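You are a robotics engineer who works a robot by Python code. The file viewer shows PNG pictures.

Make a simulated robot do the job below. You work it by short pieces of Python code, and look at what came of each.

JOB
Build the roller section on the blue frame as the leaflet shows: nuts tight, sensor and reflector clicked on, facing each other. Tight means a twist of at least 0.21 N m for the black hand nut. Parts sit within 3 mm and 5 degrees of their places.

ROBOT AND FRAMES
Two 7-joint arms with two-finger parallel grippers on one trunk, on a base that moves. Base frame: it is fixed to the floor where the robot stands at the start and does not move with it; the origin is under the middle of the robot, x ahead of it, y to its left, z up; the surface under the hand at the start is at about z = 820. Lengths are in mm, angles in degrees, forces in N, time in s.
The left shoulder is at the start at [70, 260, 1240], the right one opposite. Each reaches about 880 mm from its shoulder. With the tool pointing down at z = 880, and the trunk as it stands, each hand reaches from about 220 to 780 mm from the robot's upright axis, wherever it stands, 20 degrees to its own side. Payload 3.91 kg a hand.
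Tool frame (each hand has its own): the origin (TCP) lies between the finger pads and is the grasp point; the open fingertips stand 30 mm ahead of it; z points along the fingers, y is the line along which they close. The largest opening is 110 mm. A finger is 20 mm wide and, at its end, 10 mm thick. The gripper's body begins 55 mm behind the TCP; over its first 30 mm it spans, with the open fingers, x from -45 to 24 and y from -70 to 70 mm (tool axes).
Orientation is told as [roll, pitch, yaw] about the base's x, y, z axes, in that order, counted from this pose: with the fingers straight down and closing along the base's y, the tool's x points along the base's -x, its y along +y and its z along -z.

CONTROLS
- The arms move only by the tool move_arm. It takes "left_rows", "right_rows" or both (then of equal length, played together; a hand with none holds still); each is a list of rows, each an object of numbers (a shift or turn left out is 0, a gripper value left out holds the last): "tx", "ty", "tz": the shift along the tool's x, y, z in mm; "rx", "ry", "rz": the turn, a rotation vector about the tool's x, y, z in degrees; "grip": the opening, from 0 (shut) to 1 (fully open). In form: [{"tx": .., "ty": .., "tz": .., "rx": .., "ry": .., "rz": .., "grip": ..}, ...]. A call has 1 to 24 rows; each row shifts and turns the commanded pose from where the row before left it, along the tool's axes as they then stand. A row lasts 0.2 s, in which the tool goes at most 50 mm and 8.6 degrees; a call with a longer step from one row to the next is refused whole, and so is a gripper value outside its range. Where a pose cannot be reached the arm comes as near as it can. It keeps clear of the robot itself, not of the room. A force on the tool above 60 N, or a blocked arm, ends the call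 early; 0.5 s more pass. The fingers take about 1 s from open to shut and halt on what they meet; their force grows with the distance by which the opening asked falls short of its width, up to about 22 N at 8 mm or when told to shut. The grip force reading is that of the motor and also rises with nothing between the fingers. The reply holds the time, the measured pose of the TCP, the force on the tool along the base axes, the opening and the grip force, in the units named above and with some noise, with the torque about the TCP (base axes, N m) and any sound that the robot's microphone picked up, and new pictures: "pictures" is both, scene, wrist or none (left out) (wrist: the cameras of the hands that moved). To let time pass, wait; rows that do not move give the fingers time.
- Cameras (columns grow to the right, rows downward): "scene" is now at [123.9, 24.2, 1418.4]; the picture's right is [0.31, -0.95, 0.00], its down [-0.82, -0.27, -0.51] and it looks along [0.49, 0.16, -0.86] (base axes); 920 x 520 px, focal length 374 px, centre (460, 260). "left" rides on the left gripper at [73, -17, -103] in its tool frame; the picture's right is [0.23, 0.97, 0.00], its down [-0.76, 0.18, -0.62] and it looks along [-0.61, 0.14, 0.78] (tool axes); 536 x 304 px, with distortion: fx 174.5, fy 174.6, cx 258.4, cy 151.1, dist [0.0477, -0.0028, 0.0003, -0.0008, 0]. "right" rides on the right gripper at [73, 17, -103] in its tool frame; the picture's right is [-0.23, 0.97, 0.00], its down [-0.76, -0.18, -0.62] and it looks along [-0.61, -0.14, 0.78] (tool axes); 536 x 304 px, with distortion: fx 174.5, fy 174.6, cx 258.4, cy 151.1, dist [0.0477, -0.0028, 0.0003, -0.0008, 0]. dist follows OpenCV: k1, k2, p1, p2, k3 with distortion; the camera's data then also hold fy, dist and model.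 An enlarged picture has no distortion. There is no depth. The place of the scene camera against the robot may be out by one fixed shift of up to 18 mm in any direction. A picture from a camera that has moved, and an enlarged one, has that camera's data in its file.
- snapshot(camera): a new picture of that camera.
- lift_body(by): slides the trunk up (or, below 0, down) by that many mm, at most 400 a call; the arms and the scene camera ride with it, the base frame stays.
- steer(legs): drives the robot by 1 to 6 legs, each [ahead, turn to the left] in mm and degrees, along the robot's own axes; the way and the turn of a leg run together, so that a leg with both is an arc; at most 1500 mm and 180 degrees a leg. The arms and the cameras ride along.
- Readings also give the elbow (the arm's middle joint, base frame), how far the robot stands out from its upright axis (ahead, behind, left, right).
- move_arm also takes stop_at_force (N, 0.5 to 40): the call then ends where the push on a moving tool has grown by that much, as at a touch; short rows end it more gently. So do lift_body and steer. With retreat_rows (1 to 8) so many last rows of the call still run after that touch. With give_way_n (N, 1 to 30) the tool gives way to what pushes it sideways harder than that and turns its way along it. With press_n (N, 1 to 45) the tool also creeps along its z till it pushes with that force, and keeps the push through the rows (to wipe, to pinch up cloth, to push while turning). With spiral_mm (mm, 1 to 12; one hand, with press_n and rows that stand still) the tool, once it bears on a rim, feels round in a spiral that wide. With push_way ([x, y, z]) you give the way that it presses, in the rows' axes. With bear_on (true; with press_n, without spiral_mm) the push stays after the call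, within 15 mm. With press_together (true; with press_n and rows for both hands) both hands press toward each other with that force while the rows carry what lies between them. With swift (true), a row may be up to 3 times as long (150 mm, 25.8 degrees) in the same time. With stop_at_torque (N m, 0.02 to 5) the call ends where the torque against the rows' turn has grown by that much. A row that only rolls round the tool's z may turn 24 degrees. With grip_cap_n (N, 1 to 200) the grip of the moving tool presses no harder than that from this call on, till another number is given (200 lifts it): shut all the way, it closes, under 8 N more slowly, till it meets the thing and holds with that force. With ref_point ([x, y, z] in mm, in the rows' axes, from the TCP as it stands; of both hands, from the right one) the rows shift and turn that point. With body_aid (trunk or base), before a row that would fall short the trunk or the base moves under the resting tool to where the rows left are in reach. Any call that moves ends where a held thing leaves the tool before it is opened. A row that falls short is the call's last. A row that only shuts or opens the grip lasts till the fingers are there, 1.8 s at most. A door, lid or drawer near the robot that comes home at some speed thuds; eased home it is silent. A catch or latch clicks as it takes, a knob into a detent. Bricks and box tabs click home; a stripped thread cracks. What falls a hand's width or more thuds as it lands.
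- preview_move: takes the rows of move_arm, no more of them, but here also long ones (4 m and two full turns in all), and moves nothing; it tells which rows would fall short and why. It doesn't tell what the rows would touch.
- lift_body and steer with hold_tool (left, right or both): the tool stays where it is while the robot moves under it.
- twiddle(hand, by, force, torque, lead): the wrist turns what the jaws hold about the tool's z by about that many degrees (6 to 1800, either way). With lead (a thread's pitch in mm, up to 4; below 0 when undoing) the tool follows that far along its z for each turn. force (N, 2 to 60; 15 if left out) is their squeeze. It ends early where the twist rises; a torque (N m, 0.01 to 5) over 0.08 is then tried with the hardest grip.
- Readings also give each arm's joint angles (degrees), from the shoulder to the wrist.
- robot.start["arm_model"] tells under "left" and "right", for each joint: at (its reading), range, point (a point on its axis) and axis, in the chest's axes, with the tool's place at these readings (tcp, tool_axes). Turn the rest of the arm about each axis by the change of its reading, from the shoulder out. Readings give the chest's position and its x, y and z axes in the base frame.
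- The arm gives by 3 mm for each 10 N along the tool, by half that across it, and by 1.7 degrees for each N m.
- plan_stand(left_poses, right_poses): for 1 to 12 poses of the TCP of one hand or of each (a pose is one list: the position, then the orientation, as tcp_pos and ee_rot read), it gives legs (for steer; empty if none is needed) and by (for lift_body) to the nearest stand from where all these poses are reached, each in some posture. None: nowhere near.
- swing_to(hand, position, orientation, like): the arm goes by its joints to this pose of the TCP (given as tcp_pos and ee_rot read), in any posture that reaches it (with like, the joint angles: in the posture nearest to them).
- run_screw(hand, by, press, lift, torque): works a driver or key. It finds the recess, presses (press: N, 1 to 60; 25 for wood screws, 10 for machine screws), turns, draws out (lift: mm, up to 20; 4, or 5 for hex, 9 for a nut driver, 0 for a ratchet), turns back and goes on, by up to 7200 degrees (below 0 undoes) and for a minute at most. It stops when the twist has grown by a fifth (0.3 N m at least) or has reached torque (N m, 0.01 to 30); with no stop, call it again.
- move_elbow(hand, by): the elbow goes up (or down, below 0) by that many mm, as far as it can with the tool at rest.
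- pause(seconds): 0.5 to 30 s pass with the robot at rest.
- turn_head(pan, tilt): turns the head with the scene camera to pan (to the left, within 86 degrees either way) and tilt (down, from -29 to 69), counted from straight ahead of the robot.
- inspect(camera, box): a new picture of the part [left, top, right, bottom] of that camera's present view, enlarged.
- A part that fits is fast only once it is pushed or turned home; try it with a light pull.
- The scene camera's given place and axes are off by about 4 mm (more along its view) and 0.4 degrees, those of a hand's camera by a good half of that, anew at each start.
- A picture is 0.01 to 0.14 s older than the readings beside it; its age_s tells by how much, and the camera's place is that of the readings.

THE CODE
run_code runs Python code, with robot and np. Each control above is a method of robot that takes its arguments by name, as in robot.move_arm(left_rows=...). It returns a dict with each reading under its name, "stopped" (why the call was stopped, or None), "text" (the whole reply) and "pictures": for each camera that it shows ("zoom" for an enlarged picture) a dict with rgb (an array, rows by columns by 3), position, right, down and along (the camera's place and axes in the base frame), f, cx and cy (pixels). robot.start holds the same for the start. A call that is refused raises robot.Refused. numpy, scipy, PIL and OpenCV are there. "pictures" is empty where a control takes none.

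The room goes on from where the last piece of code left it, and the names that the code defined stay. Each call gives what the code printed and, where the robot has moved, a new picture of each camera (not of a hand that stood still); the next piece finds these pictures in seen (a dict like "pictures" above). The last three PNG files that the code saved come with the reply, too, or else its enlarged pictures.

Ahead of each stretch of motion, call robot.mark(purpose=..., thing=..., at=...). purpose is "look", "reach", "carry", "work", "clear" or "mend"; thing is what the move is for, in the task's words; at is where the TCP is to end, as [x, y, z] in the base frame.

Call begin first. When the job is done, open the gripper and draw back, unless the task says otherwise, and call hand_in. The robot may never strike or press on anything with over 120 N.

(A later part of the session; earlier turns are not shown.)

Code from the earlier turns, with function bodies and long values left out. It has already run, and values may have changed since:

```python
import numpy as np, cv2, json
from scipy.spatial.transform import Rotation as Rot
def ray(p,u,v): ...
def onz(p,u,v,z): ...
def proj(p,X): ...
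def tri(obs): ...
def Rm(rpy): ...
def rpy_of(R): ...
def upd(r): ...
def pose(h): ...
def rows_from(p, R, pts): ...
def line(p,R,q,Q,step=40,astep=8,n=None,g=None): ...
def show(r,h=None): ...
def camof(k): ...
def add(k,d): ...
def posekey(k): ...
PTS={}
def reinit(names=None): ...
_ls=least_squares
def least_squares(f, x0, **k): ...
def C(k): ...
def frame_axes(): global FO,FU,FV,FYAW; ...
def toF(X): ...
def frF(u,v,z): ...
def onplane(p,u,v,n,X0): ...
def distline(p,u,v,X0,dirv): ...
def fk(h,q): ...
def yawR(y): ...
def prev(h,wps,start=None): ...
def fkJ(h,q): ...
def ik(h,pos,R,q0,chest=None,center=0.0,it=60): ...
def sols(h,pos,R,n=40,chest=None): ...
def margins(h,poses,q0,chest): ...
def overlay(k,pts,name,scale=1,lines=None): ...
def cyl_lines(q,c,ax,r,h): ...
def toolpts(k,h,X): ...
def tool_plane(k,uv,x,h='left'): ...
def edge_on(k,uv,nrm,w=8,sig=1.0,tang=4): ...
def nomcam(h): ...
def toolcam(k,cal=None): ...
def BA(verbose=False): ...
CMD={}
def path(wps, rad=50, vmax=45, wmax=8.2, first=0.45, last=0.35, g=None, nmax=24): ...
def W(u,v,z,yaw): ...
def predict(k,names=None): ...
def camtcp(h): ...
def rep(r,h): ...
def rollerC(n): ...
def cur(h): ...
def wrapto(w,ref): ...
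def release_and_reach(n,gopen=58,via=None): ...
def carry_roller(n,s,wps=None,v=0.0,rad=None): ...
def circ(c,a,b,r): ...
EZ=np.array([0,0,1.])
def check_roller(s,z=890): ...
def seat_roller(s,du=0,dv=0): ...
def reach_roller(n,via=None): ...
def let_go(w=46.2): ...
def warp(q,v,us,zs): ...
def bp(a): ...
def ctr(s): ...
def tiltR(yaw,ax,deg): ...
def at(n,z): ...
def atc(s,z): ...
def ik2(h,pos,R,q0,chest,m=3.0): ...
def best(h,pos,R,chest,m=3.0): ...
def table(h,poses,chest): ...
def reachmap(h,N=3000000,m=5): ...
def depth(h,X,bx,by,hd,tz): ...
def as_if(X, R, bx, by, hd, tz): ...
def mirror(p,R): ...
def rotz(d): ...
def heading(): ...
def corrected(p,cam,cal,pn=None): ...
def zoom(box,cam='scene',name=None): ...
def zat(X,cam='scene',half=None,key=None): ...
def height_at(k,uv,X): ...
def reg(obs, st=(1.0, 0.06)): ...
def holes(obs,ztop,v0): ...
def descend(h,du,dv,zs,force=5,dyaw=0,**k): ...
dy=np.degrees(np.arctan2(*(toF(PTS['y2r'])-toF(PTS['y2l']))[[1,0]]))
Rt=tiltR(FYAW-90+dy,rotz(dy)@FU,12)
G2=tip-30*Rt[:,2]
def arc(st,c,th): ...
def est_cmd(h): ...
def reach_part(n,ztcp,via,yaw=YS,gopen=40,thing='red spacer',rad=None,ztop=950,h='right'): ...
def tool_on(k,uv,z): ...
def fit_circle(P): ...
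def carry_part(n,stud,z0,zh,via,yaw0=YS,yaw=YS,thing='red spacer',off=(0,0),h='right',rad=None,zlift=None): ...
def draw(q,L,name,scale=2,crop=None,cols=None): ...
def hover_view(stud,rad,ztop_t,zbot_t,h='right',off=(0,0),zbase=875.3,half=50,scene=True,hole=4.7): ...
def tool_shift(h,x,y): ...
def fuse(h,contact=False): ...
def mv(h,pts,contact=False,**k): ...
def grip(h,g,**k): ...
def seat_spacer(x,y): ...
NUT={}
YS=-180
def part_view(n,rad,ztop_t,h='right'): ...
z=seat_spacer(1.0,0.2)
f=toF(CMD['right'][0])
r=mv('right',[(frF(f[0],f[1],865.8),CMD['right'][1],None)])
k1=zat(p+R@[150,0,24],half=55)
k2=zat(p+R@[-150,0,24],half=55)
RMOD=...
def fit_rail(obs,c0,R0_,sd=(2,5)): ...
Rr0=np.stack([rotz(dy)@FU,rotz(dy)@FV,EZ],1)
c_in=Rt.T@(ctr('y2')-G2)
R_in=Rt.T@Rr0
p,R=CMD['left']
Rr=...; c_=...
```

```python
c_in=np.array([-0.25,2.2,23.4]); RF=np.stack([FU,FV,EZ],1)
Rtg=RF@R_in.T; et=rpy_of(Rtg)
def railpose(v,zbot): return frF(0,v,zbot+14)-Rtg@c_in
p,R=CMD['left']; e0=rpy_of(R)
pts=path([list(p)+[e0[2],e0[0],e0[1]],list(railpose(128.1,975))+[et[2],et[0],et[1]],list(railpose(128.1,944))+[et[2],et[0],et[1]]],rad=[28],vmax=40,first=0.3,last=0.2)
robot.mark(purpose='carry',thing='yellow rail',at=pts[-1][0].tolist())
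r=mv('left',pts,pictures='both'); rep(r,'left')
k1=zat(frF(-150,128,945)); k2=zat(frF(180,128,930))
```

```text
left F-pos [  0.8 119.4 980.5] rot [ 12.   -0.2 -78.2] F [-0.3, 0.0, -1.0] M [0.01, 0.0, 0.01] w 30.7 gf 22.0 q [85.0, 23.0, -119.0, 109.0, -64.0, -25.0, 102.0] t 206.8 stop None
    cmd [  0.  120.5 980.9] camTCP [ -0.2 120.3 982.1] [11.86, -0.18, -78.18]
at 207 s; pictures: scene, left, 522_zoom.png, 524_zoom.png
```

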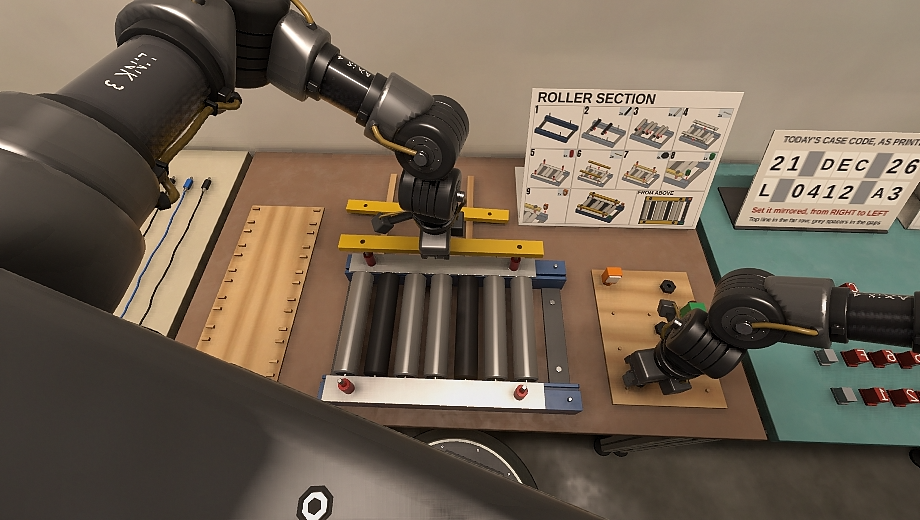

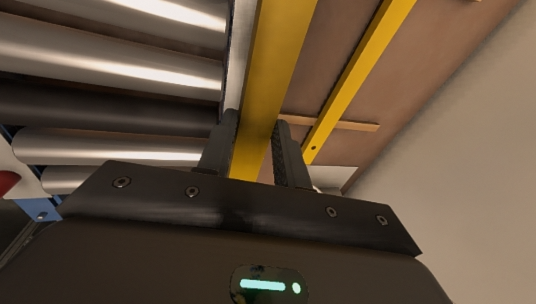

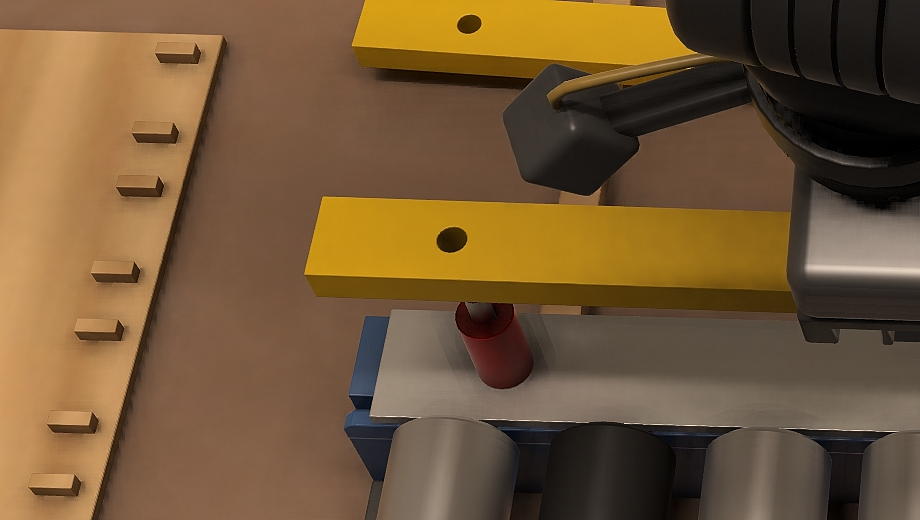

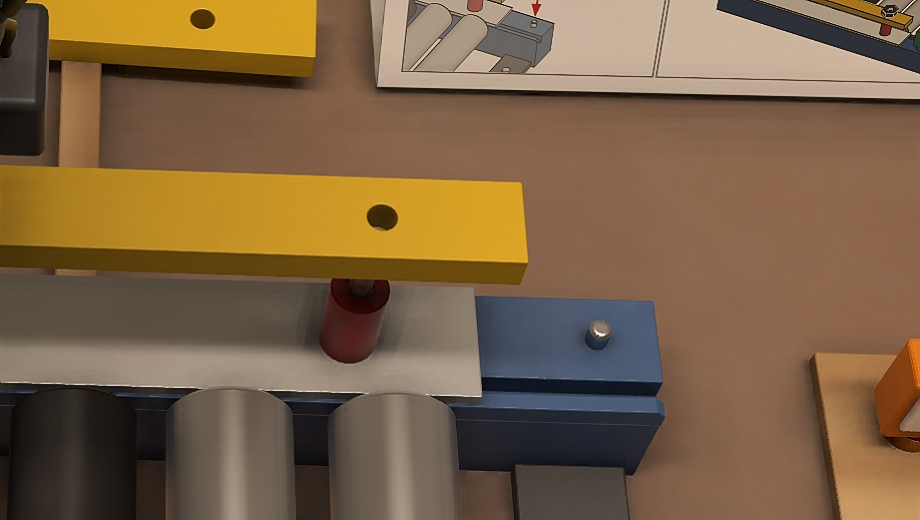

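```python
reg([(k1,'y1l',469.5,24),(k1,'y1_a',353,47),(k1,'c_fol',365,316),(k1,'c_fil',349,396),(k2,'y1r',202.5,19),(k2,'peg_f',600.5,329),(k2,'c_for',654,301),(k2,'c_fir',662,381),(k2,'bd_fl',814,353)])
holes([(k1,451.5,239.5),(k2,382.5,217.5)],958,128.1)
c_,Rr=fit_rail([(k1,'tnl',304,273),(k1,'tfl',323,196),(k1,'bnl',318,296),(k1,'hl',451.5,239.5),(k2,'tfr',522,182),(k2,'tnr',528,262),(k2,'bnr',522,284),(k2,'hr',382.5,217.5)],frF(0,128.1,958),RF,sd=(1.2,0.4))
for s,n in((-1,'st_fl'),(1,'st_fr')): print(toF(c_+Rr@[150.1*s,0,-14]),toF(PTS[n]))
```

```text
reg [-0.29, -0.16, 0.28, 0.02, -0.01, -0.01] max res 1.3
  z fixed [-150.1  128.   958. ]  v fixed [-150.1  128.1  957.9]
  z fixed [151.3 126.  958. ]  v fixed [151.8 128.1 954.8]
fit [-1.5 -1.3  1.5 -0.   0.  -0.4] res 1.808794061089884 sd [0.3 0.2 0.4 0.3 0.4 0.2]
[-149.2  127.4  945.4] [-150.1  128.4  937.3]
[151.  125.4 945.5] [150.2 127.9 937.2]
at 207 s; pictures: none, as the robot has not moved
```

```python
p,R=CMD['left']; f=toF(p)
robot.mark(purpose='carry',thing='yellow rail',at=frF(f[0]-0.7,f[1]+1.4,f[2]-34).tolist())
r=mv('left',[(frF(f[0]-0.7,f[1]+1.4,f[2]-4.2),rotz(0.38)@R,None)]); rep(r,'left')
k1=zat(frF(-150,128,945)); k2=zat(frF(180,128,930))
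```

```text
left F-pos [ -0.4 121.9 977. ] rot [ 11.8  -0.1 -77.7] F [0.1, 0.0, -0.9] M [0.02, 0.0, -0.01] w 30.7 gf 22.2 q [85.0, 23.0, -119.0, 108.0, -64.0, -26.0, 102.0] t 207.5 stop None
    cmd [ -0.7 121.9 976.8] camTCP [ -1. 122. 977.] [11.81, -0.1, -77.6]
at 208 s; pictures: scene, left, 531_zoom.png, 533_zoom.png
```

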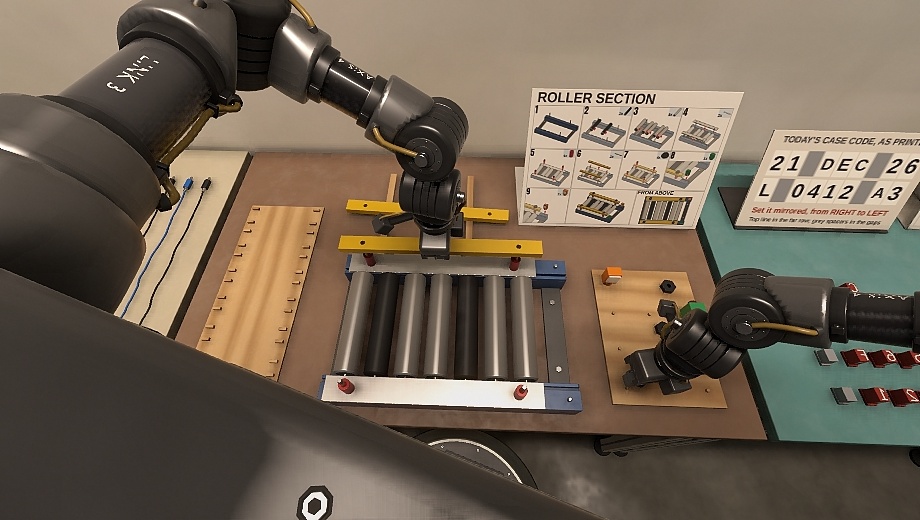

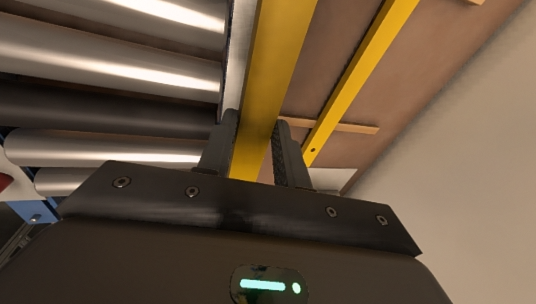

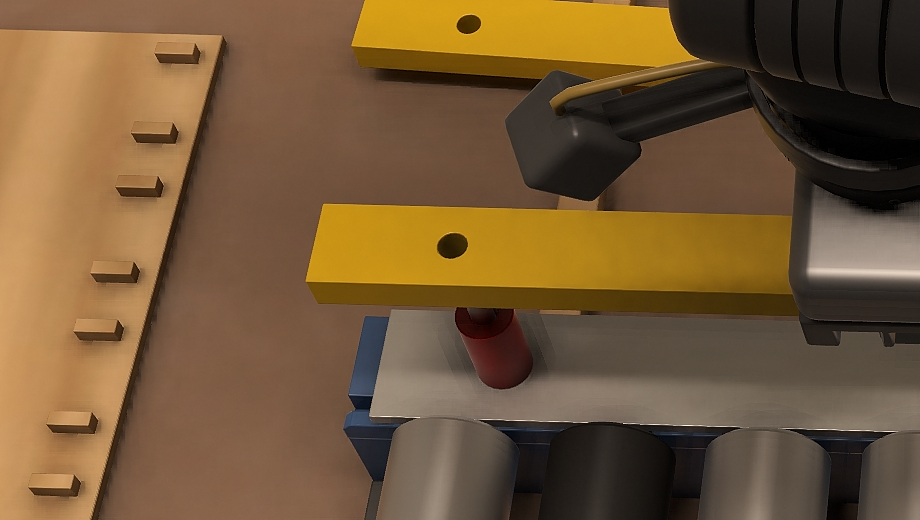

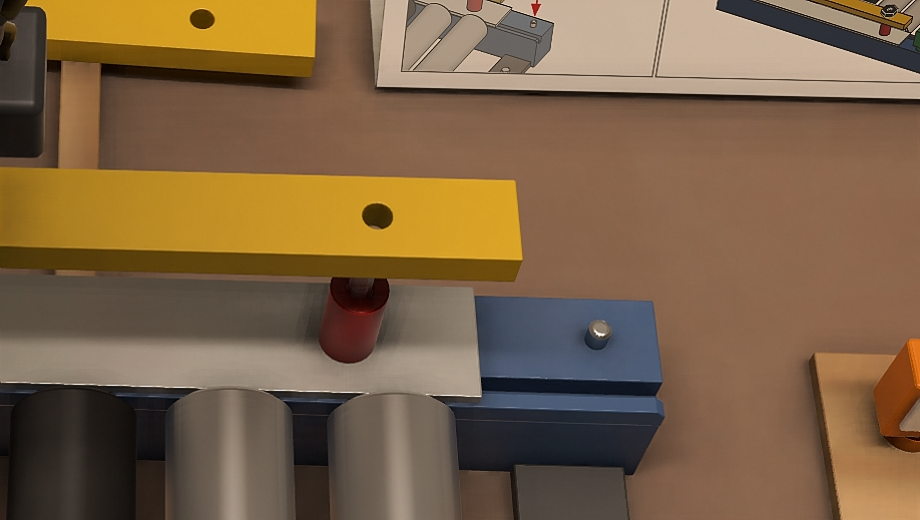

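```python
reg([(k1,'y1l',469,24),(k1,'y1_a',352.5,47),(k1,'c_fol',364.5,316),(k1,'c_fil',348.5,396),(k2,'y1r',202,19),(k2,'peg_f',600,329),(k2,'c_for',653.5,301),(k2,'c_fir',661.5,381),(k2,'bd_fl',813.5,353)])
holes([(k1,452.5,245.5),(k2,377.5,216)],954,128.1)
c_,Rr=fit_rail([(k1,'tnl',306,281),(k1,'tfl',323,204),(k1,'bnl',319,303),(k1,'hl',452.5,245.5),(k2,'tfr',516,180),(k2,'tnr',522,260),(k2,'bnr',516,281),(k2,'hr',377.5,216)],frF(0,128.1,954),RF,sd=(1.2,0.4))
for s,n in((-1,'st_fl'),(1,'st_fr')): print(toF(c_+Rr@[150.1*s,0,-14]),toF(PTS[n]))
```

```text
reg [-0.27, -0.28, 0.3, 0.01, -0.01, -0.01] max res 1.3
  z fixed [-150.6  128.3  954. ]  v fixed [-150.5  128.1  954.3]
  z fixed [150.5 129.1 954. ]  v fixed [150.2 128.1 955.6]
fit [-0.1 -0.1  1.3 -0.1 -0.1  0.1] res 1.2901043128767924 sd [0.3 0.2 0.4 0.3 0.4 0.2]
[-150.   127.7  941. ] [-150.1  128.4  937.3]
[150.2 128.2 941.7] [150.2 127.9 937.2]
at 208 s; pictures: none, as the robot has not moved
```

```python
r=descend('left',0,0,[974.5,972,969.5,966,962,958,954,950.5,948,946,944.5],force=3,pictures='both')
k1=zat(frF(-150,128,915)); k2=zat(frF(180,128,915))
```

```text
left F-pos [ -1.  122.1 966. ] rot [ 11.9  -0.1 -77.9] F [-0.5, -0.8, -1.7] M [0.01, 0.02, -0.11] w 30.5 gf 22.3 q [83.0, 23.0, -119.0, 107.0, -63.0, -26.0, 101.0] t 209.2 stop stopped in row 6 (left hand): the force on the tool changed by as much as was asked; the commanded pose now lies on the row's line, as far along as the tool got
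   > stopped in row 6 (left hand): the force on the tool changed by as much as was asked; the commanded pose now lies on the row's line, as far along as the tool got
    cmd [ -1.1 121.6 966.3] camTCP [ -1.7 120.8 967. ] [11.8, -0.08, -77.85]
at 209 s; pictures: scene, left, 540_zoom.png, 542_zoom.png
```

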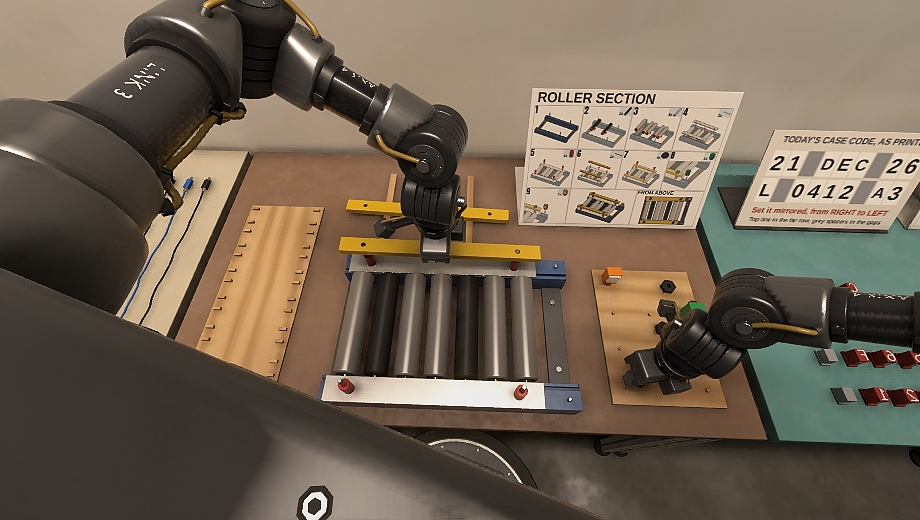

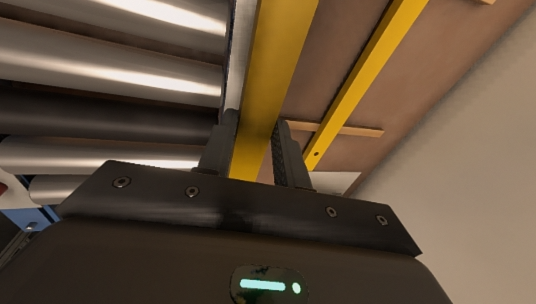

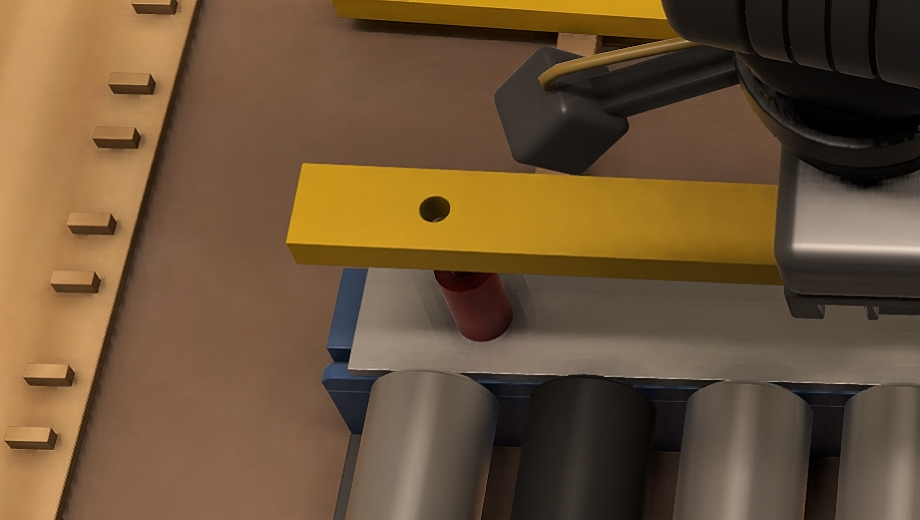

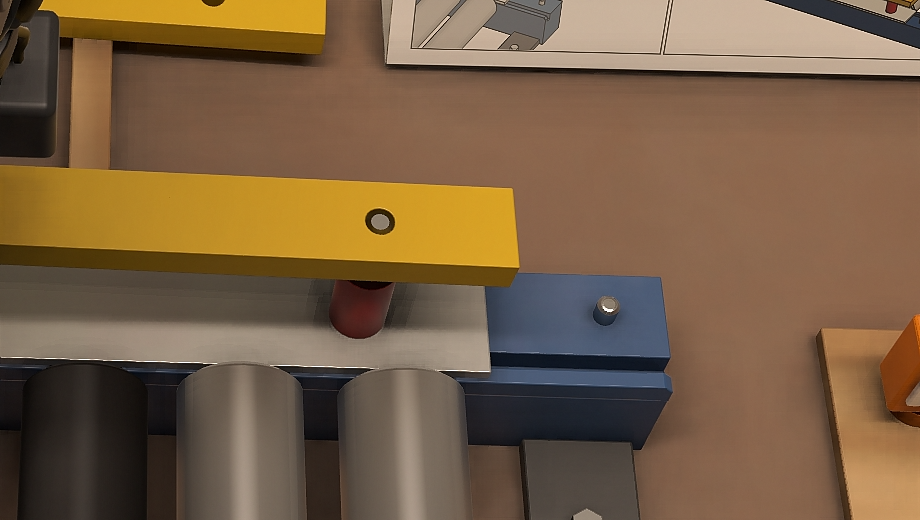

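```python
reg([(k1,'c_fol',343,268),(k1,'c_fil',327,348),(k2,'peg_f',609,304.5),(k2,'c_for',662,277),(k2,'c_fir',670,357),(k2,'bd_fl',822,329),(k2,'st_fr',380,222)])
c_,Rr=fit_rail([(k1,'tnl',286,242),(k1,'tfl',302,163),(k1,'bnl',297,263),(k1,'hl',434.5,209),(k2,'tfr',513,189),(k2,'tnr',519,268),(k2,'bnr',512,287),(k2,'hr',380,221.5)],frF(0,128.1,944),RF,sd=(2,3))
for s,n in((-1,'st_fl'),(1,'st_fr')): print(toF(c_+Rr@[150.1*s,0,-14]),toF(c_+Rr@[150.1*s,0,0]),toF(PTS[n]))
print('roll,pitch,yaw vs frame',Rot.from_matrix(RF.T@Rr).as_rotvec(degrees=True))
k3=zat(frF(-150,128,940),half=30)
k4=zat(CMD['left'][0]+CMD['left'][1]@[0,0,24],'left',half=70)
```

```text
reg [0.16, -0.06, -0.45, -0.01, -0.01, 0.01] max res 0.6
fit [-1.  -0.1  0.1  2.5 -1.   0.2] res 1.599071732158393 sd [0.3 0.4 0.4 0.5 0.9 0.3]
[-150.6  126.7  935.9] [-150.1  126.4  949.9] [-150.1  128.4  937.3]
[149.4 128.1 924.3] [149.9 127.7 938.3] [150.2 127.9 937.2]
roll,pitch,yaw vs frame [1.5 2.2 0.2]
at 209 s; pictures: 545_zoom.png, 547_zoom.png
```

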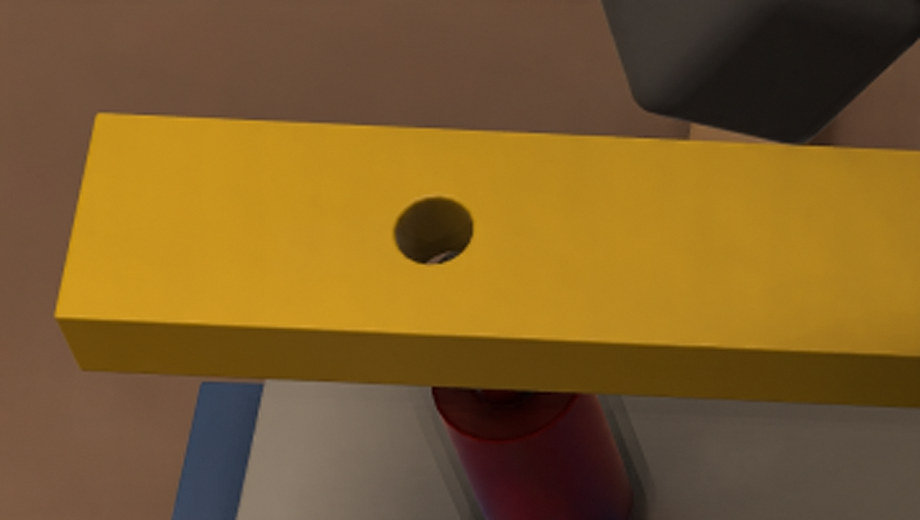

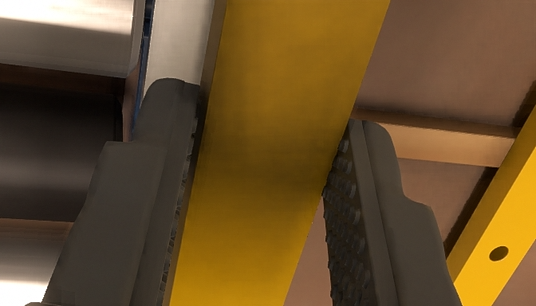

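```python
p,R=CMD['left']; cb=c_+Rr@[0,0,-7]
def about(p,R,c,Rd,t): return c+Rd@(p-c)+t,Rd@R
hr=c_+Rr@[150.1,0,-7]
p1,R1=about(p,R,hr,rotz(-0.33),0.6*FU+[0,0,0.8])
Rl=Rot.from_rotvec(np.radians(-2.2)*FV).as_matrix(); Rh=Rot.from_rotvec(np.radians(-1.1)*FV).as_matrix()
p2,R2=about(p1,R1,hr,Rh,np.zeros(3)); p3,R3=about(p1,R1,hr,Rl,np.zeros(3))
print(toF(p),toF(p1),toF(p3))
robot.mark(purpose='mend',thing='yellow rail',at=p3.tolist())
r=mv('left',[(p1,R1,None),(p1,R1,None),(p2,R2,None),(p3,R3,None)],stop_at_force=3); rep(r,'left')
k1=zat(frF(-150,128,915)); k2=zat(frF(180,128,915))
```

```text
[ -1.1 121.6 966.3] [ -0.6 122.5 967.1] [ -1.8 122.5 961.3]
left F-pos [ -1.1 122.9 960.6] rot [ 12.1  -2.5 -78.1] F [-0.3, -0.3, -2.2] M [-0.03, 0.0, 0.03] w 30.5 gf 22.2 q [82.0, 25.0, -119.0, 107.0, -60.0, -28.0, 98.0] t 210.5 stop None
    cmd [ -1.6 122.3 961.4] camTCP [ -1.3 121.5 962.6] [12.06, -2.41, -78.1]
at 210 s; pictures: scene, left, 553_zoom.png, 555_zoom.png
```

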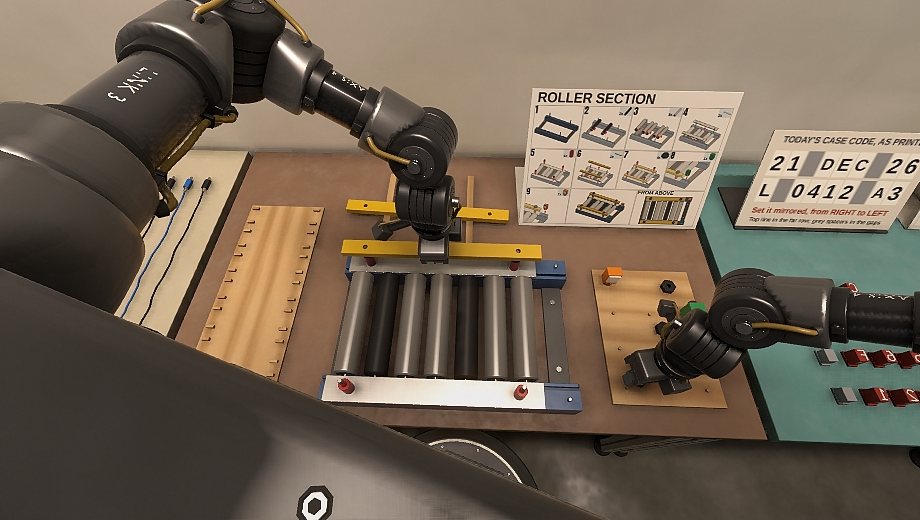

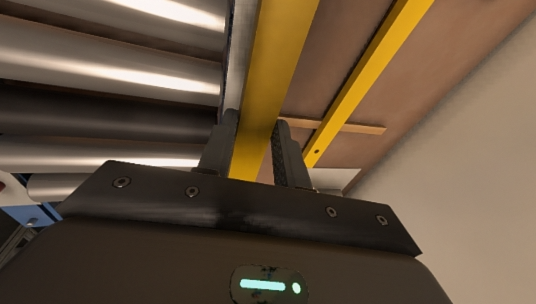

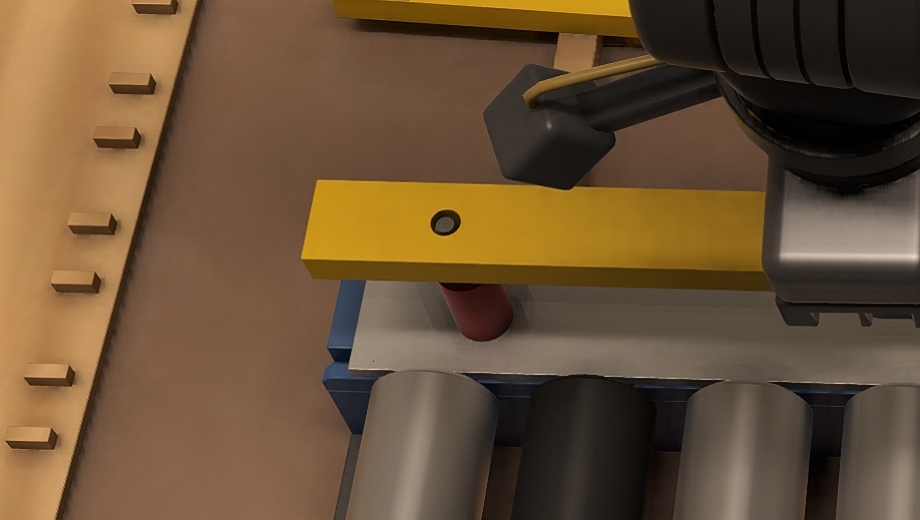

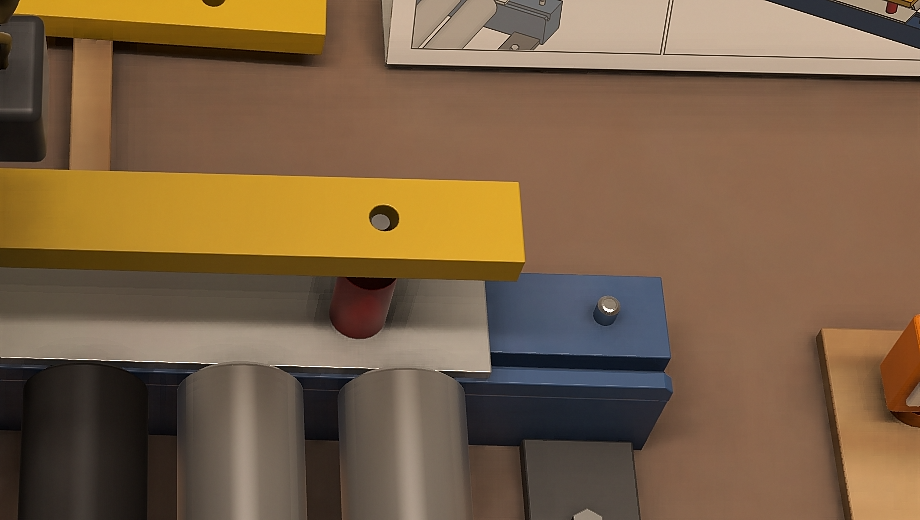

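```python
robot.mark(purpose='carry',thing='yellow rail',at=frF(-2,122.3,946).tolist())
r=descend('left',-0.5,0,[960.5,958.5,956,953,950,947.5,945.5,944],force=3,pictures='both')
k1=zat(frF(-150,128,915)); k2=zat(frF(180,128,915))
```

```text
left F-pos [ -1.9 121.7 946.1] rot [ 12.1  -1.9 -78.2] F [0.3, 0.5, -0.1] M [0.15, 0.06, -0.01] w 30.5 gf 21.5 q [81.0, 24.0, -119.0, 105.0, -59.0, -29.0, 96.0] t 212.8 stop stopped in row 8 (left hand): the force on the tool changed by as much as was asked; the commanded pose now lies on the row's line, as far along as the tool got
   > stopped in row 8 (left hand): the force on the tool changed by as much as was asked; the commanded pose now lies on the row's line, as far along as the tool got
    cmd [ -2.3 121.7 946.6] camTCP [ -2.9 121.2 947.6] [11.96, -2.03, -78.07]
at 213 s; pictures: scene, left, 562_zoom.png, 564_zoom.png
```

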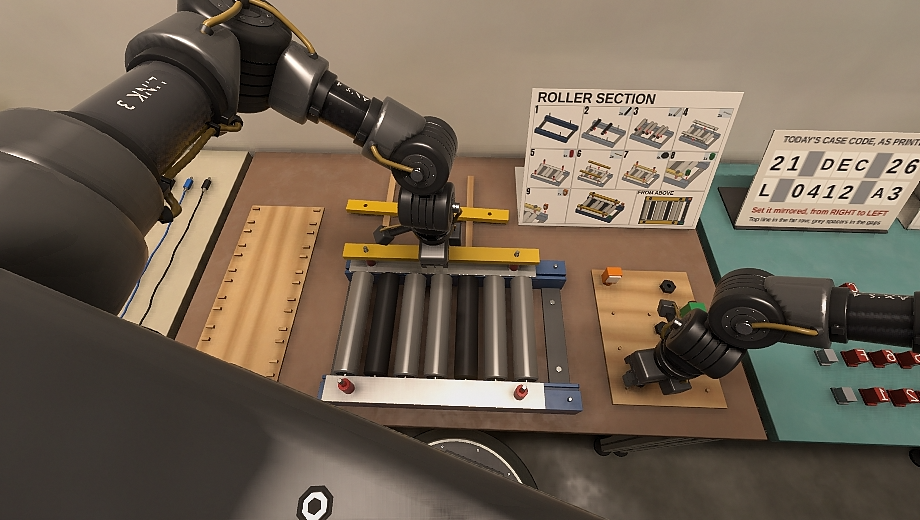

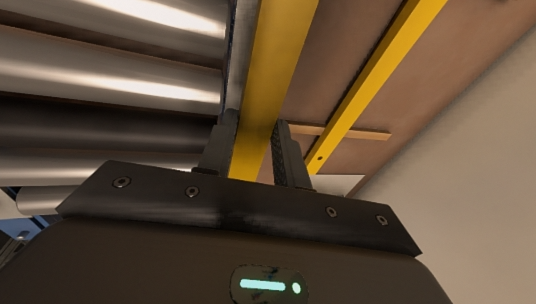

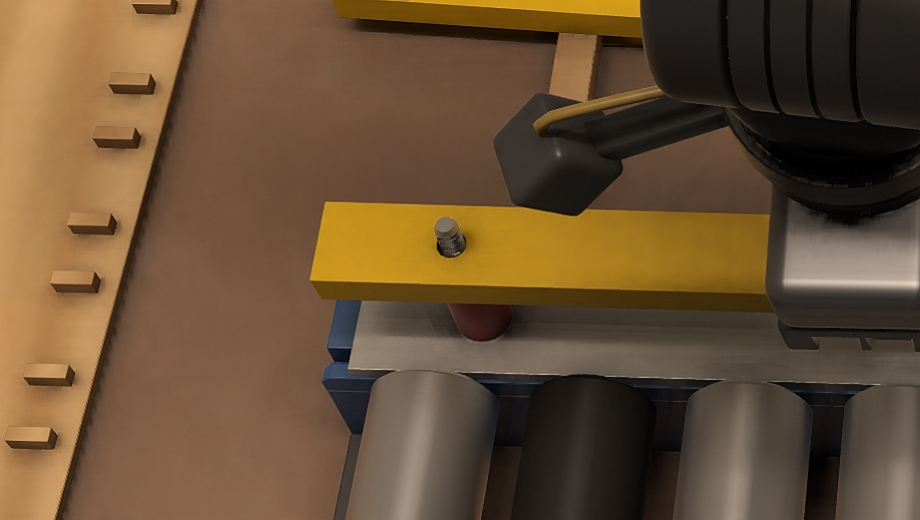

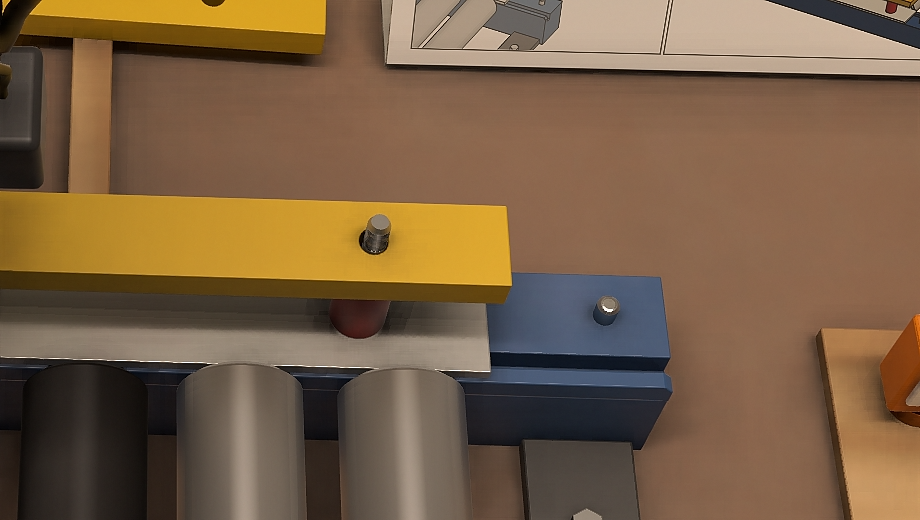

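```python
robot.mark(purpose='clear',thing='yellow rail',at=frF(0,118,980).tolist())
r=grip('left',40/110); fuse('left')
y=toF(ctr('y1')); dy1=np.degrees(np.arctan2(*(toF(PTS['y1r'])-toF(PTS['y1l']))[[1,0]])); print(y,dy1)
p,R=CMD['left']; e0=rpy_of(R)
pts=path([list(p)+[e0[2],e0[0],e0[1]],list(p-42*R[:,2])+[e0[2],e0[0],e0[1]],W(y[0],y[1],955,-90+dy1),W(y[0],y[1],860,-90+dy1)],rad=[20,50],vmax=40,first=0.3,last=0.2)
pts=[(p,R,44/110 if i>1 else None) for i,(p,R,_) in enumerate(pts)]
print([toF(p).round().tolist() for p,R,_ in pts])
robot.mark(purpose='reach',thing='yellow rail',at=pts[-1][0].tolist())
r=mv('left',pts,pictures='both'); rep(r,'left')
```

```text
[-47.5 294.9 846.5] -2.882270558688404
[[-3.0, 120.0, 957.0], [-4.0, 117.0, 977.0], [-12.0, 147.0, 982.0], [-20.0, 181.0, 976.0], [-28.0, 215.0, 969.0], [-36.0, 249.0, 963.0], [-44.0, 280.0, 949.0], [-47.0, 294.0, 917.0], [-47.0, 295.0, 882.0], [-47.0, 295.0, 867.0], [-47.0, 295.0, 860.0]]
left F-pos [-46.8 295.6 860.3] rot [  0.   -0.2 -80.9] F [0.1, -0.5, 0.4] M [0.02, 0.0, 0.0] w 44.2 gf 0.1 q [70.0, 11.0, -128.0, 32.0, -48.0, 21.0, 52.0] t 216.1 stop None
    cmd [-47.2 295.  860.1] camTCP [-46.5 295.1 860.3] [0.07, -0.29, -80.72]
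at 216 s; pictures: scene, left
```

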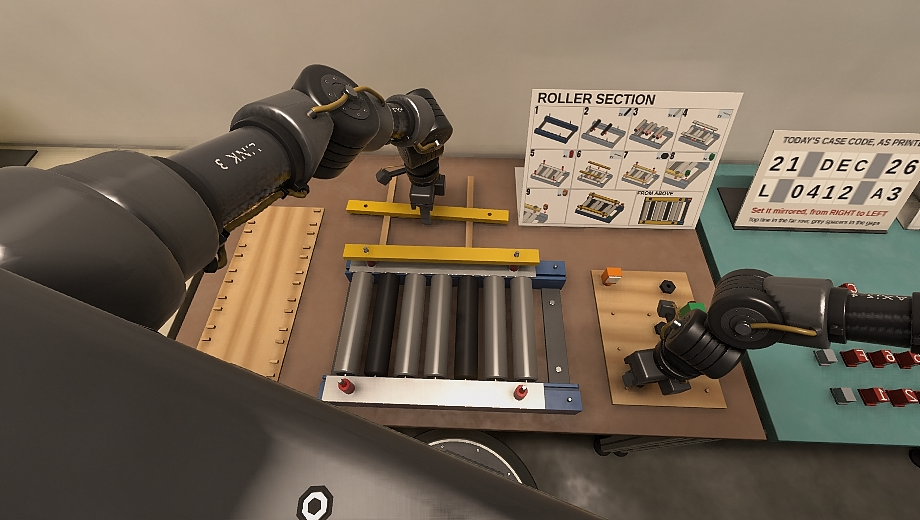

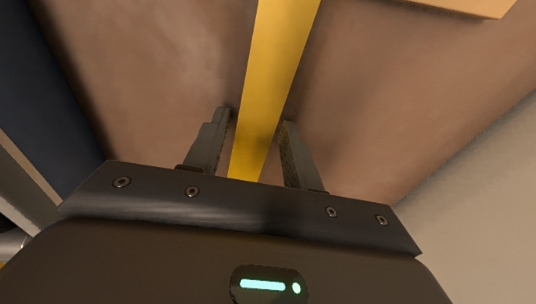

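```python
pts=path([cur('left'),W(y[0],y[1],992,-90+dy1),W(0,-128.1,982,-90),W(0,-128.1,969.5,-90)],rad=[90,12],vmax=42,first=0.25,last=0.15)
print([toF(p).round().tolist() for p,R,_ in pts])
pv=robot.preview_move(left_rows=rows_from(*CMD['left'],pts))['text']; print(pv)
if 'would fall' not in pv:
    robot.mark(purpose='reach',thing='yellow rail',at=CMD['left'][0].tolist())
    r=grip('left',0); rep(r,'left')
    robot.mark(purpose='carry',thing='yellow rail',at=pts[-1][0].tolist())
    r=mv('left',pts,check=False,pictures='both'); rep(r,'left')
    k1=zat(frF(-160,-128,930)); k2=zat(frF(190,-118,930))
```

```text
[[-47.0, 295.0, 870.0], [-47.0, 295.0, 889.0], [-47.0, 292.0, 929.0], [-45.0, 276.0, 965.0], [-42.0, 242.0, 986.0], [-37.0, 202.0, 990.0], [-33.0, 162.0, 989.0], [-28.0, 122.0, 988.0], [-24.0, 82.0, 987.0], [-19.0, 42.0, 986.0], [-15.0, 2.0, 985.0], [-10.0, -38.0, 984.0], [-6.0, -78.0, 983.0], [-1.0, -118.0, 982.0], [-0.0, -127.0, 975.0], [-0.0, -128.0, 970.0]]
every row is in reach
left F-pos [-46.6 295.9 860. ] rot [  0.   -0.2 -80.9] F [0.6, 1.1, 0.2] M [0.02, 0.02, 0.04] w 29.7 gf 22.4 q [70.0, 10.0, -128.0, 32.0, -48.0, 21.0, 52.0] t 216.9 stop None
    cmd [-47.2 295.  860.1] camTCP [-46.3 295.4 860.1] [0.08, -0.28, -80.72]
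left F-pos [  -1.1 -129.   969.6] rot [ -0.2   0.  -78.2] F [-0.9, 0.2, -1.1] M [0.02, -0.02, 0.02] w 29.7 gf 21.9 q [79.0, -2.0, -129.0, 136.0, -70.0, -35.0, 153.0] t 220.6 stop None
    cmd [  -0.3 -128.3  969.5] camTCP [  -1.6 -129.2  969.6] [-0.03, 0.05, -78.06]
at 221 s; pictures: scene, left, 580_zoom.png, 582_zoom.png
```

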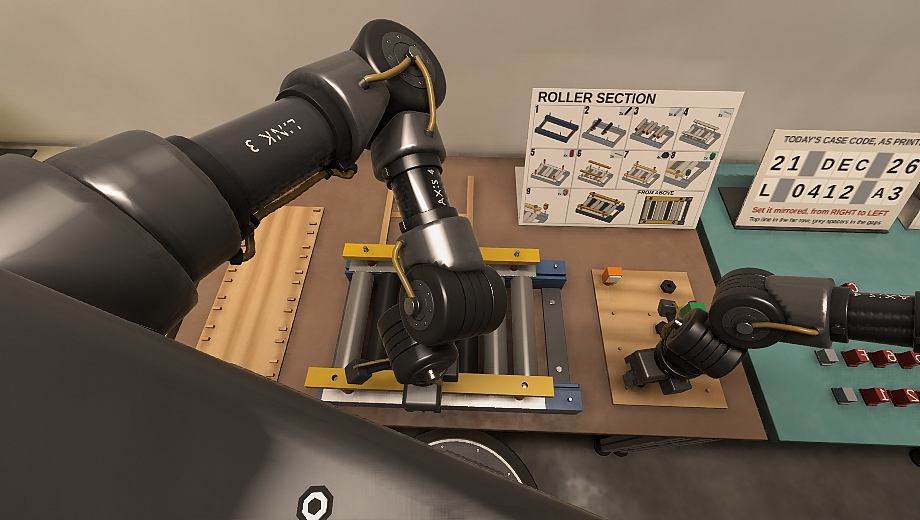

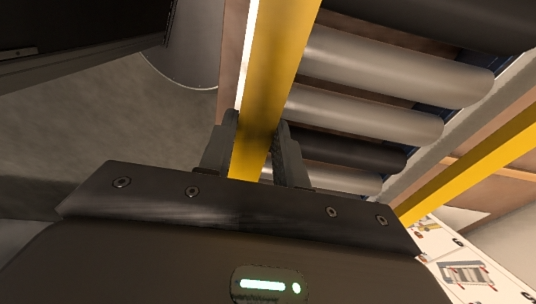

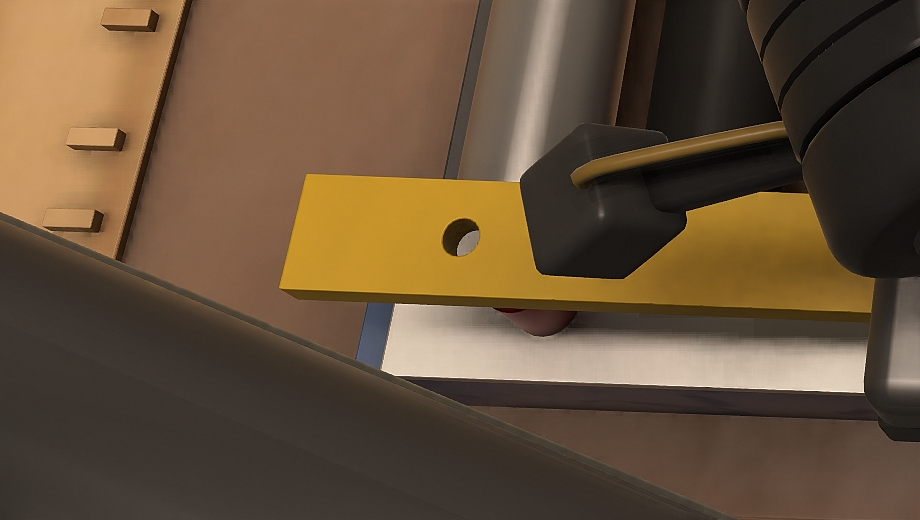

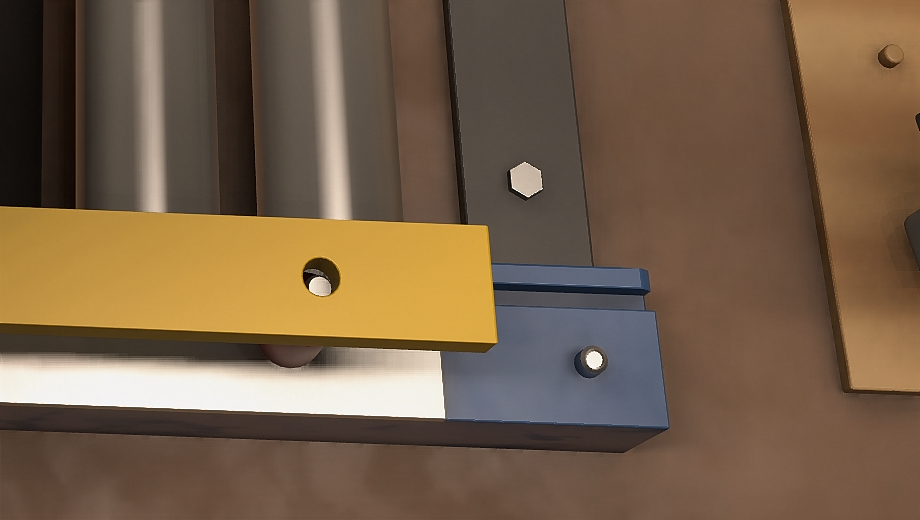

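```python
k3=zat(frF(-150,128,930)); predict(k3)
k4=zat(frF(180,128,930)); predict(k4)
for k_ in(k1,k2): predict(k_)
```

```text
s95 c_fil 339.4 371.5
s95 c_fol 355.5 291.4
s95 r4 121.7 490.0
s95 r5 164.5 328.9
s95 r6 202.8 179.2
s95 r7 240.4 40.3
s95 st_fl 456.7 247.4
s95 g1_b 914.2 139.8
s95 g1_a 908.5 233.3
s95 y1_a 341.6 18.6
s96 bd_fl 816.3 352.3
s96 c_fir 663.1 381.4
s96 c_for 654.5 300.2
s96 g1l 23.8 160.5
s96 g1r 797.0 191.8
s96 peg_f 601.6 328.0
s96 st_fr 371.4 245.5
s96 y1r 203.0 17.9
s96 g1_d 919.4 246.4
s96 y1_d 315.3 56.0
s96 g1_c 901.8 149.8
s93 b_nol 406.0 402.4
s93 bolt_nl 507.1 139.5
s93 c_nil 376.6 260.5
s93 c_nol 353.0 374.5
s93 r1 157.7 276.0
s93 r2 212.7 65.3
s93 st_nl 487.6 254.8
s94 b_nor 623.4 451.8
s94 bolt_nr 526.3 179.6
s94 c_nir 654.7 311.4
s94 c_nor 668.8 427.2
s94 peg_n 593.6 359.9
s94 pg2 892.7 55.5
s94 st_nr 319.5 288.1
at 221 s; pictures: 585_zoom.png, 587_zoom.png
```

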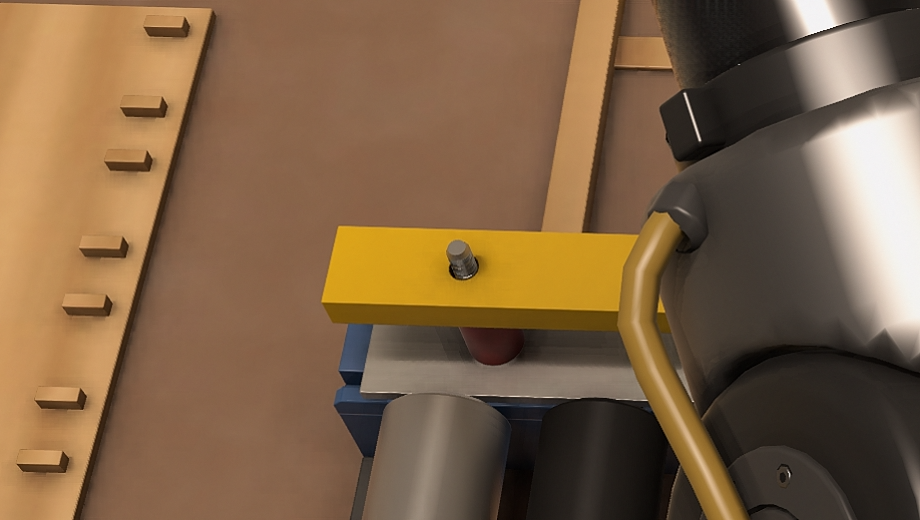

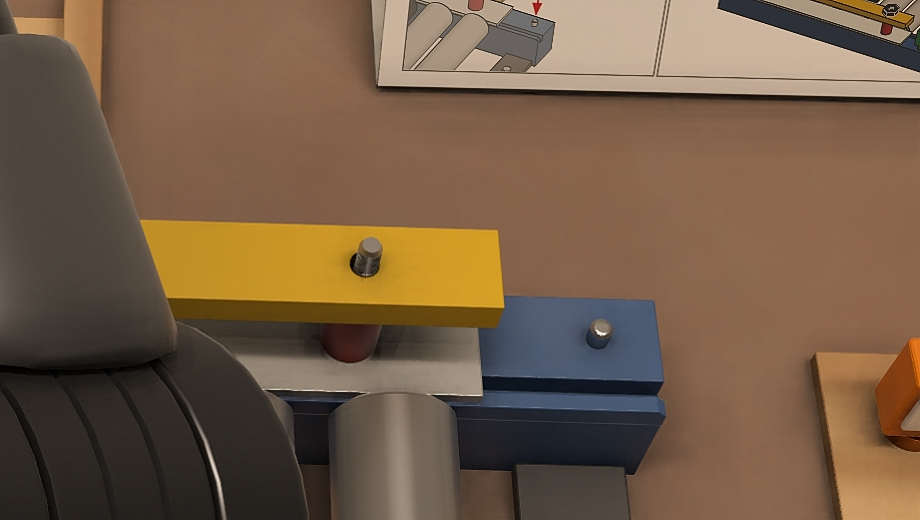

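```python
reg([(k3,'st_fl',457,247.5),(k3,'c_fil',339,372),(k4,'st_fr',371.5,245.5),(k4,'peg_f',601.5,328),(k4,'c_for',654.5,300),(k2,'bolt_nr',526,179.5),(k2,'peg_n',594,360),(k2,'c_nor',668,428),(k2,'c_nir',655,311),(k2,'pg2',893,55)])
holes([(k1,461.5,237.5),(k2,321.5,277)],956,-128.1)
c_,Rr=fit_rail([(k1,'tnl',279,289),(k1,'tfl',306,174),(k1,'bnl',298,299),(k1,'hl',461.5,237.5),(k2,'tfr',488,225),(k2,'tnr',498,343),(k2,'bnr',486,352),(k2,'hr',321.5,277)],frF(0,-128.1,956),RF,sd=(1.2,0.4))
for s,n in((-1,'st_nl'),(1,'st_nr')): print(toF(c_+Rr@[150.1*s,0,-14]),toF(PTS[n]))
```

```text
reg [0.07, -0.02, 0.01, 0.0, 0.0, -0.01] max res 0.8
  z fixed [-152.1 -127.8  956. ]  v fixed [-151.6 -128.1  957.3]
  z fixed [ 147.9 -129.1  956. ]  v fixed [ 148.6 -128.1  951.4]
fit [-0.5  2.  -0.8  0.3 -0.1 -0.2] res 0.8099883230684668 sd [0.1 0.3 0.4 0.3 0.4 0.1]
[-152.2 -127.7  941.9] [-150.3 -128.2  937.2]
[ 148.  -128.5  940.5] [ 150.2 -128.1  937.2]
at 221 s; pictures: none, as the robot has not moved
```

```python
p,R=CMD['left']; f=toF(p)
robot.mark(purpose='carry',thing='yellow rail',at=frF(f[0]+2,f[1],937).tolist())
r=mv('left',[(frF(f[0]+2.05,f[1]+0.05,f[2]-1.2),Rot.from_rotvec(np.radians(-0.15)*FV).as_matrix()@rotz(0.15)@R,None)]); rep(r,'left')
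k1=zat(frF(-160,-128,930)); k2=zat(frF(190,-118,930)); predict(k2)
```

```text
left F-pos [   3.2 -128.1  968.6] rot [ -0.1   0.  -78.2] F [1.9, -0.2, -1.0] M [-0.01, 0.02, -0.03] w 29.7 gf 22.4 q [79.0, -2.0, -128.0, 135.0, -70.0, -35.0, 153.0] t 221.3 stop None
    cmd [   1.9 -128.2  968.5] camTCP [   1.5 -127.6  969.4] [-0.01, -0.08, -77.98]
s98 b_nor 625.9 451.0
s98 bolt_nr 528.7 178.8
s98 c_nir 657.2 310.5
s98 c_nor 671.2 426.4
s98 peg_n 596.0 359.1
s98 pg2 895.3 54.5
s98 st_nr 321.7 287.2
at 221 s; pictures: scene, 593_zoom.png, 595_zoom.png
```

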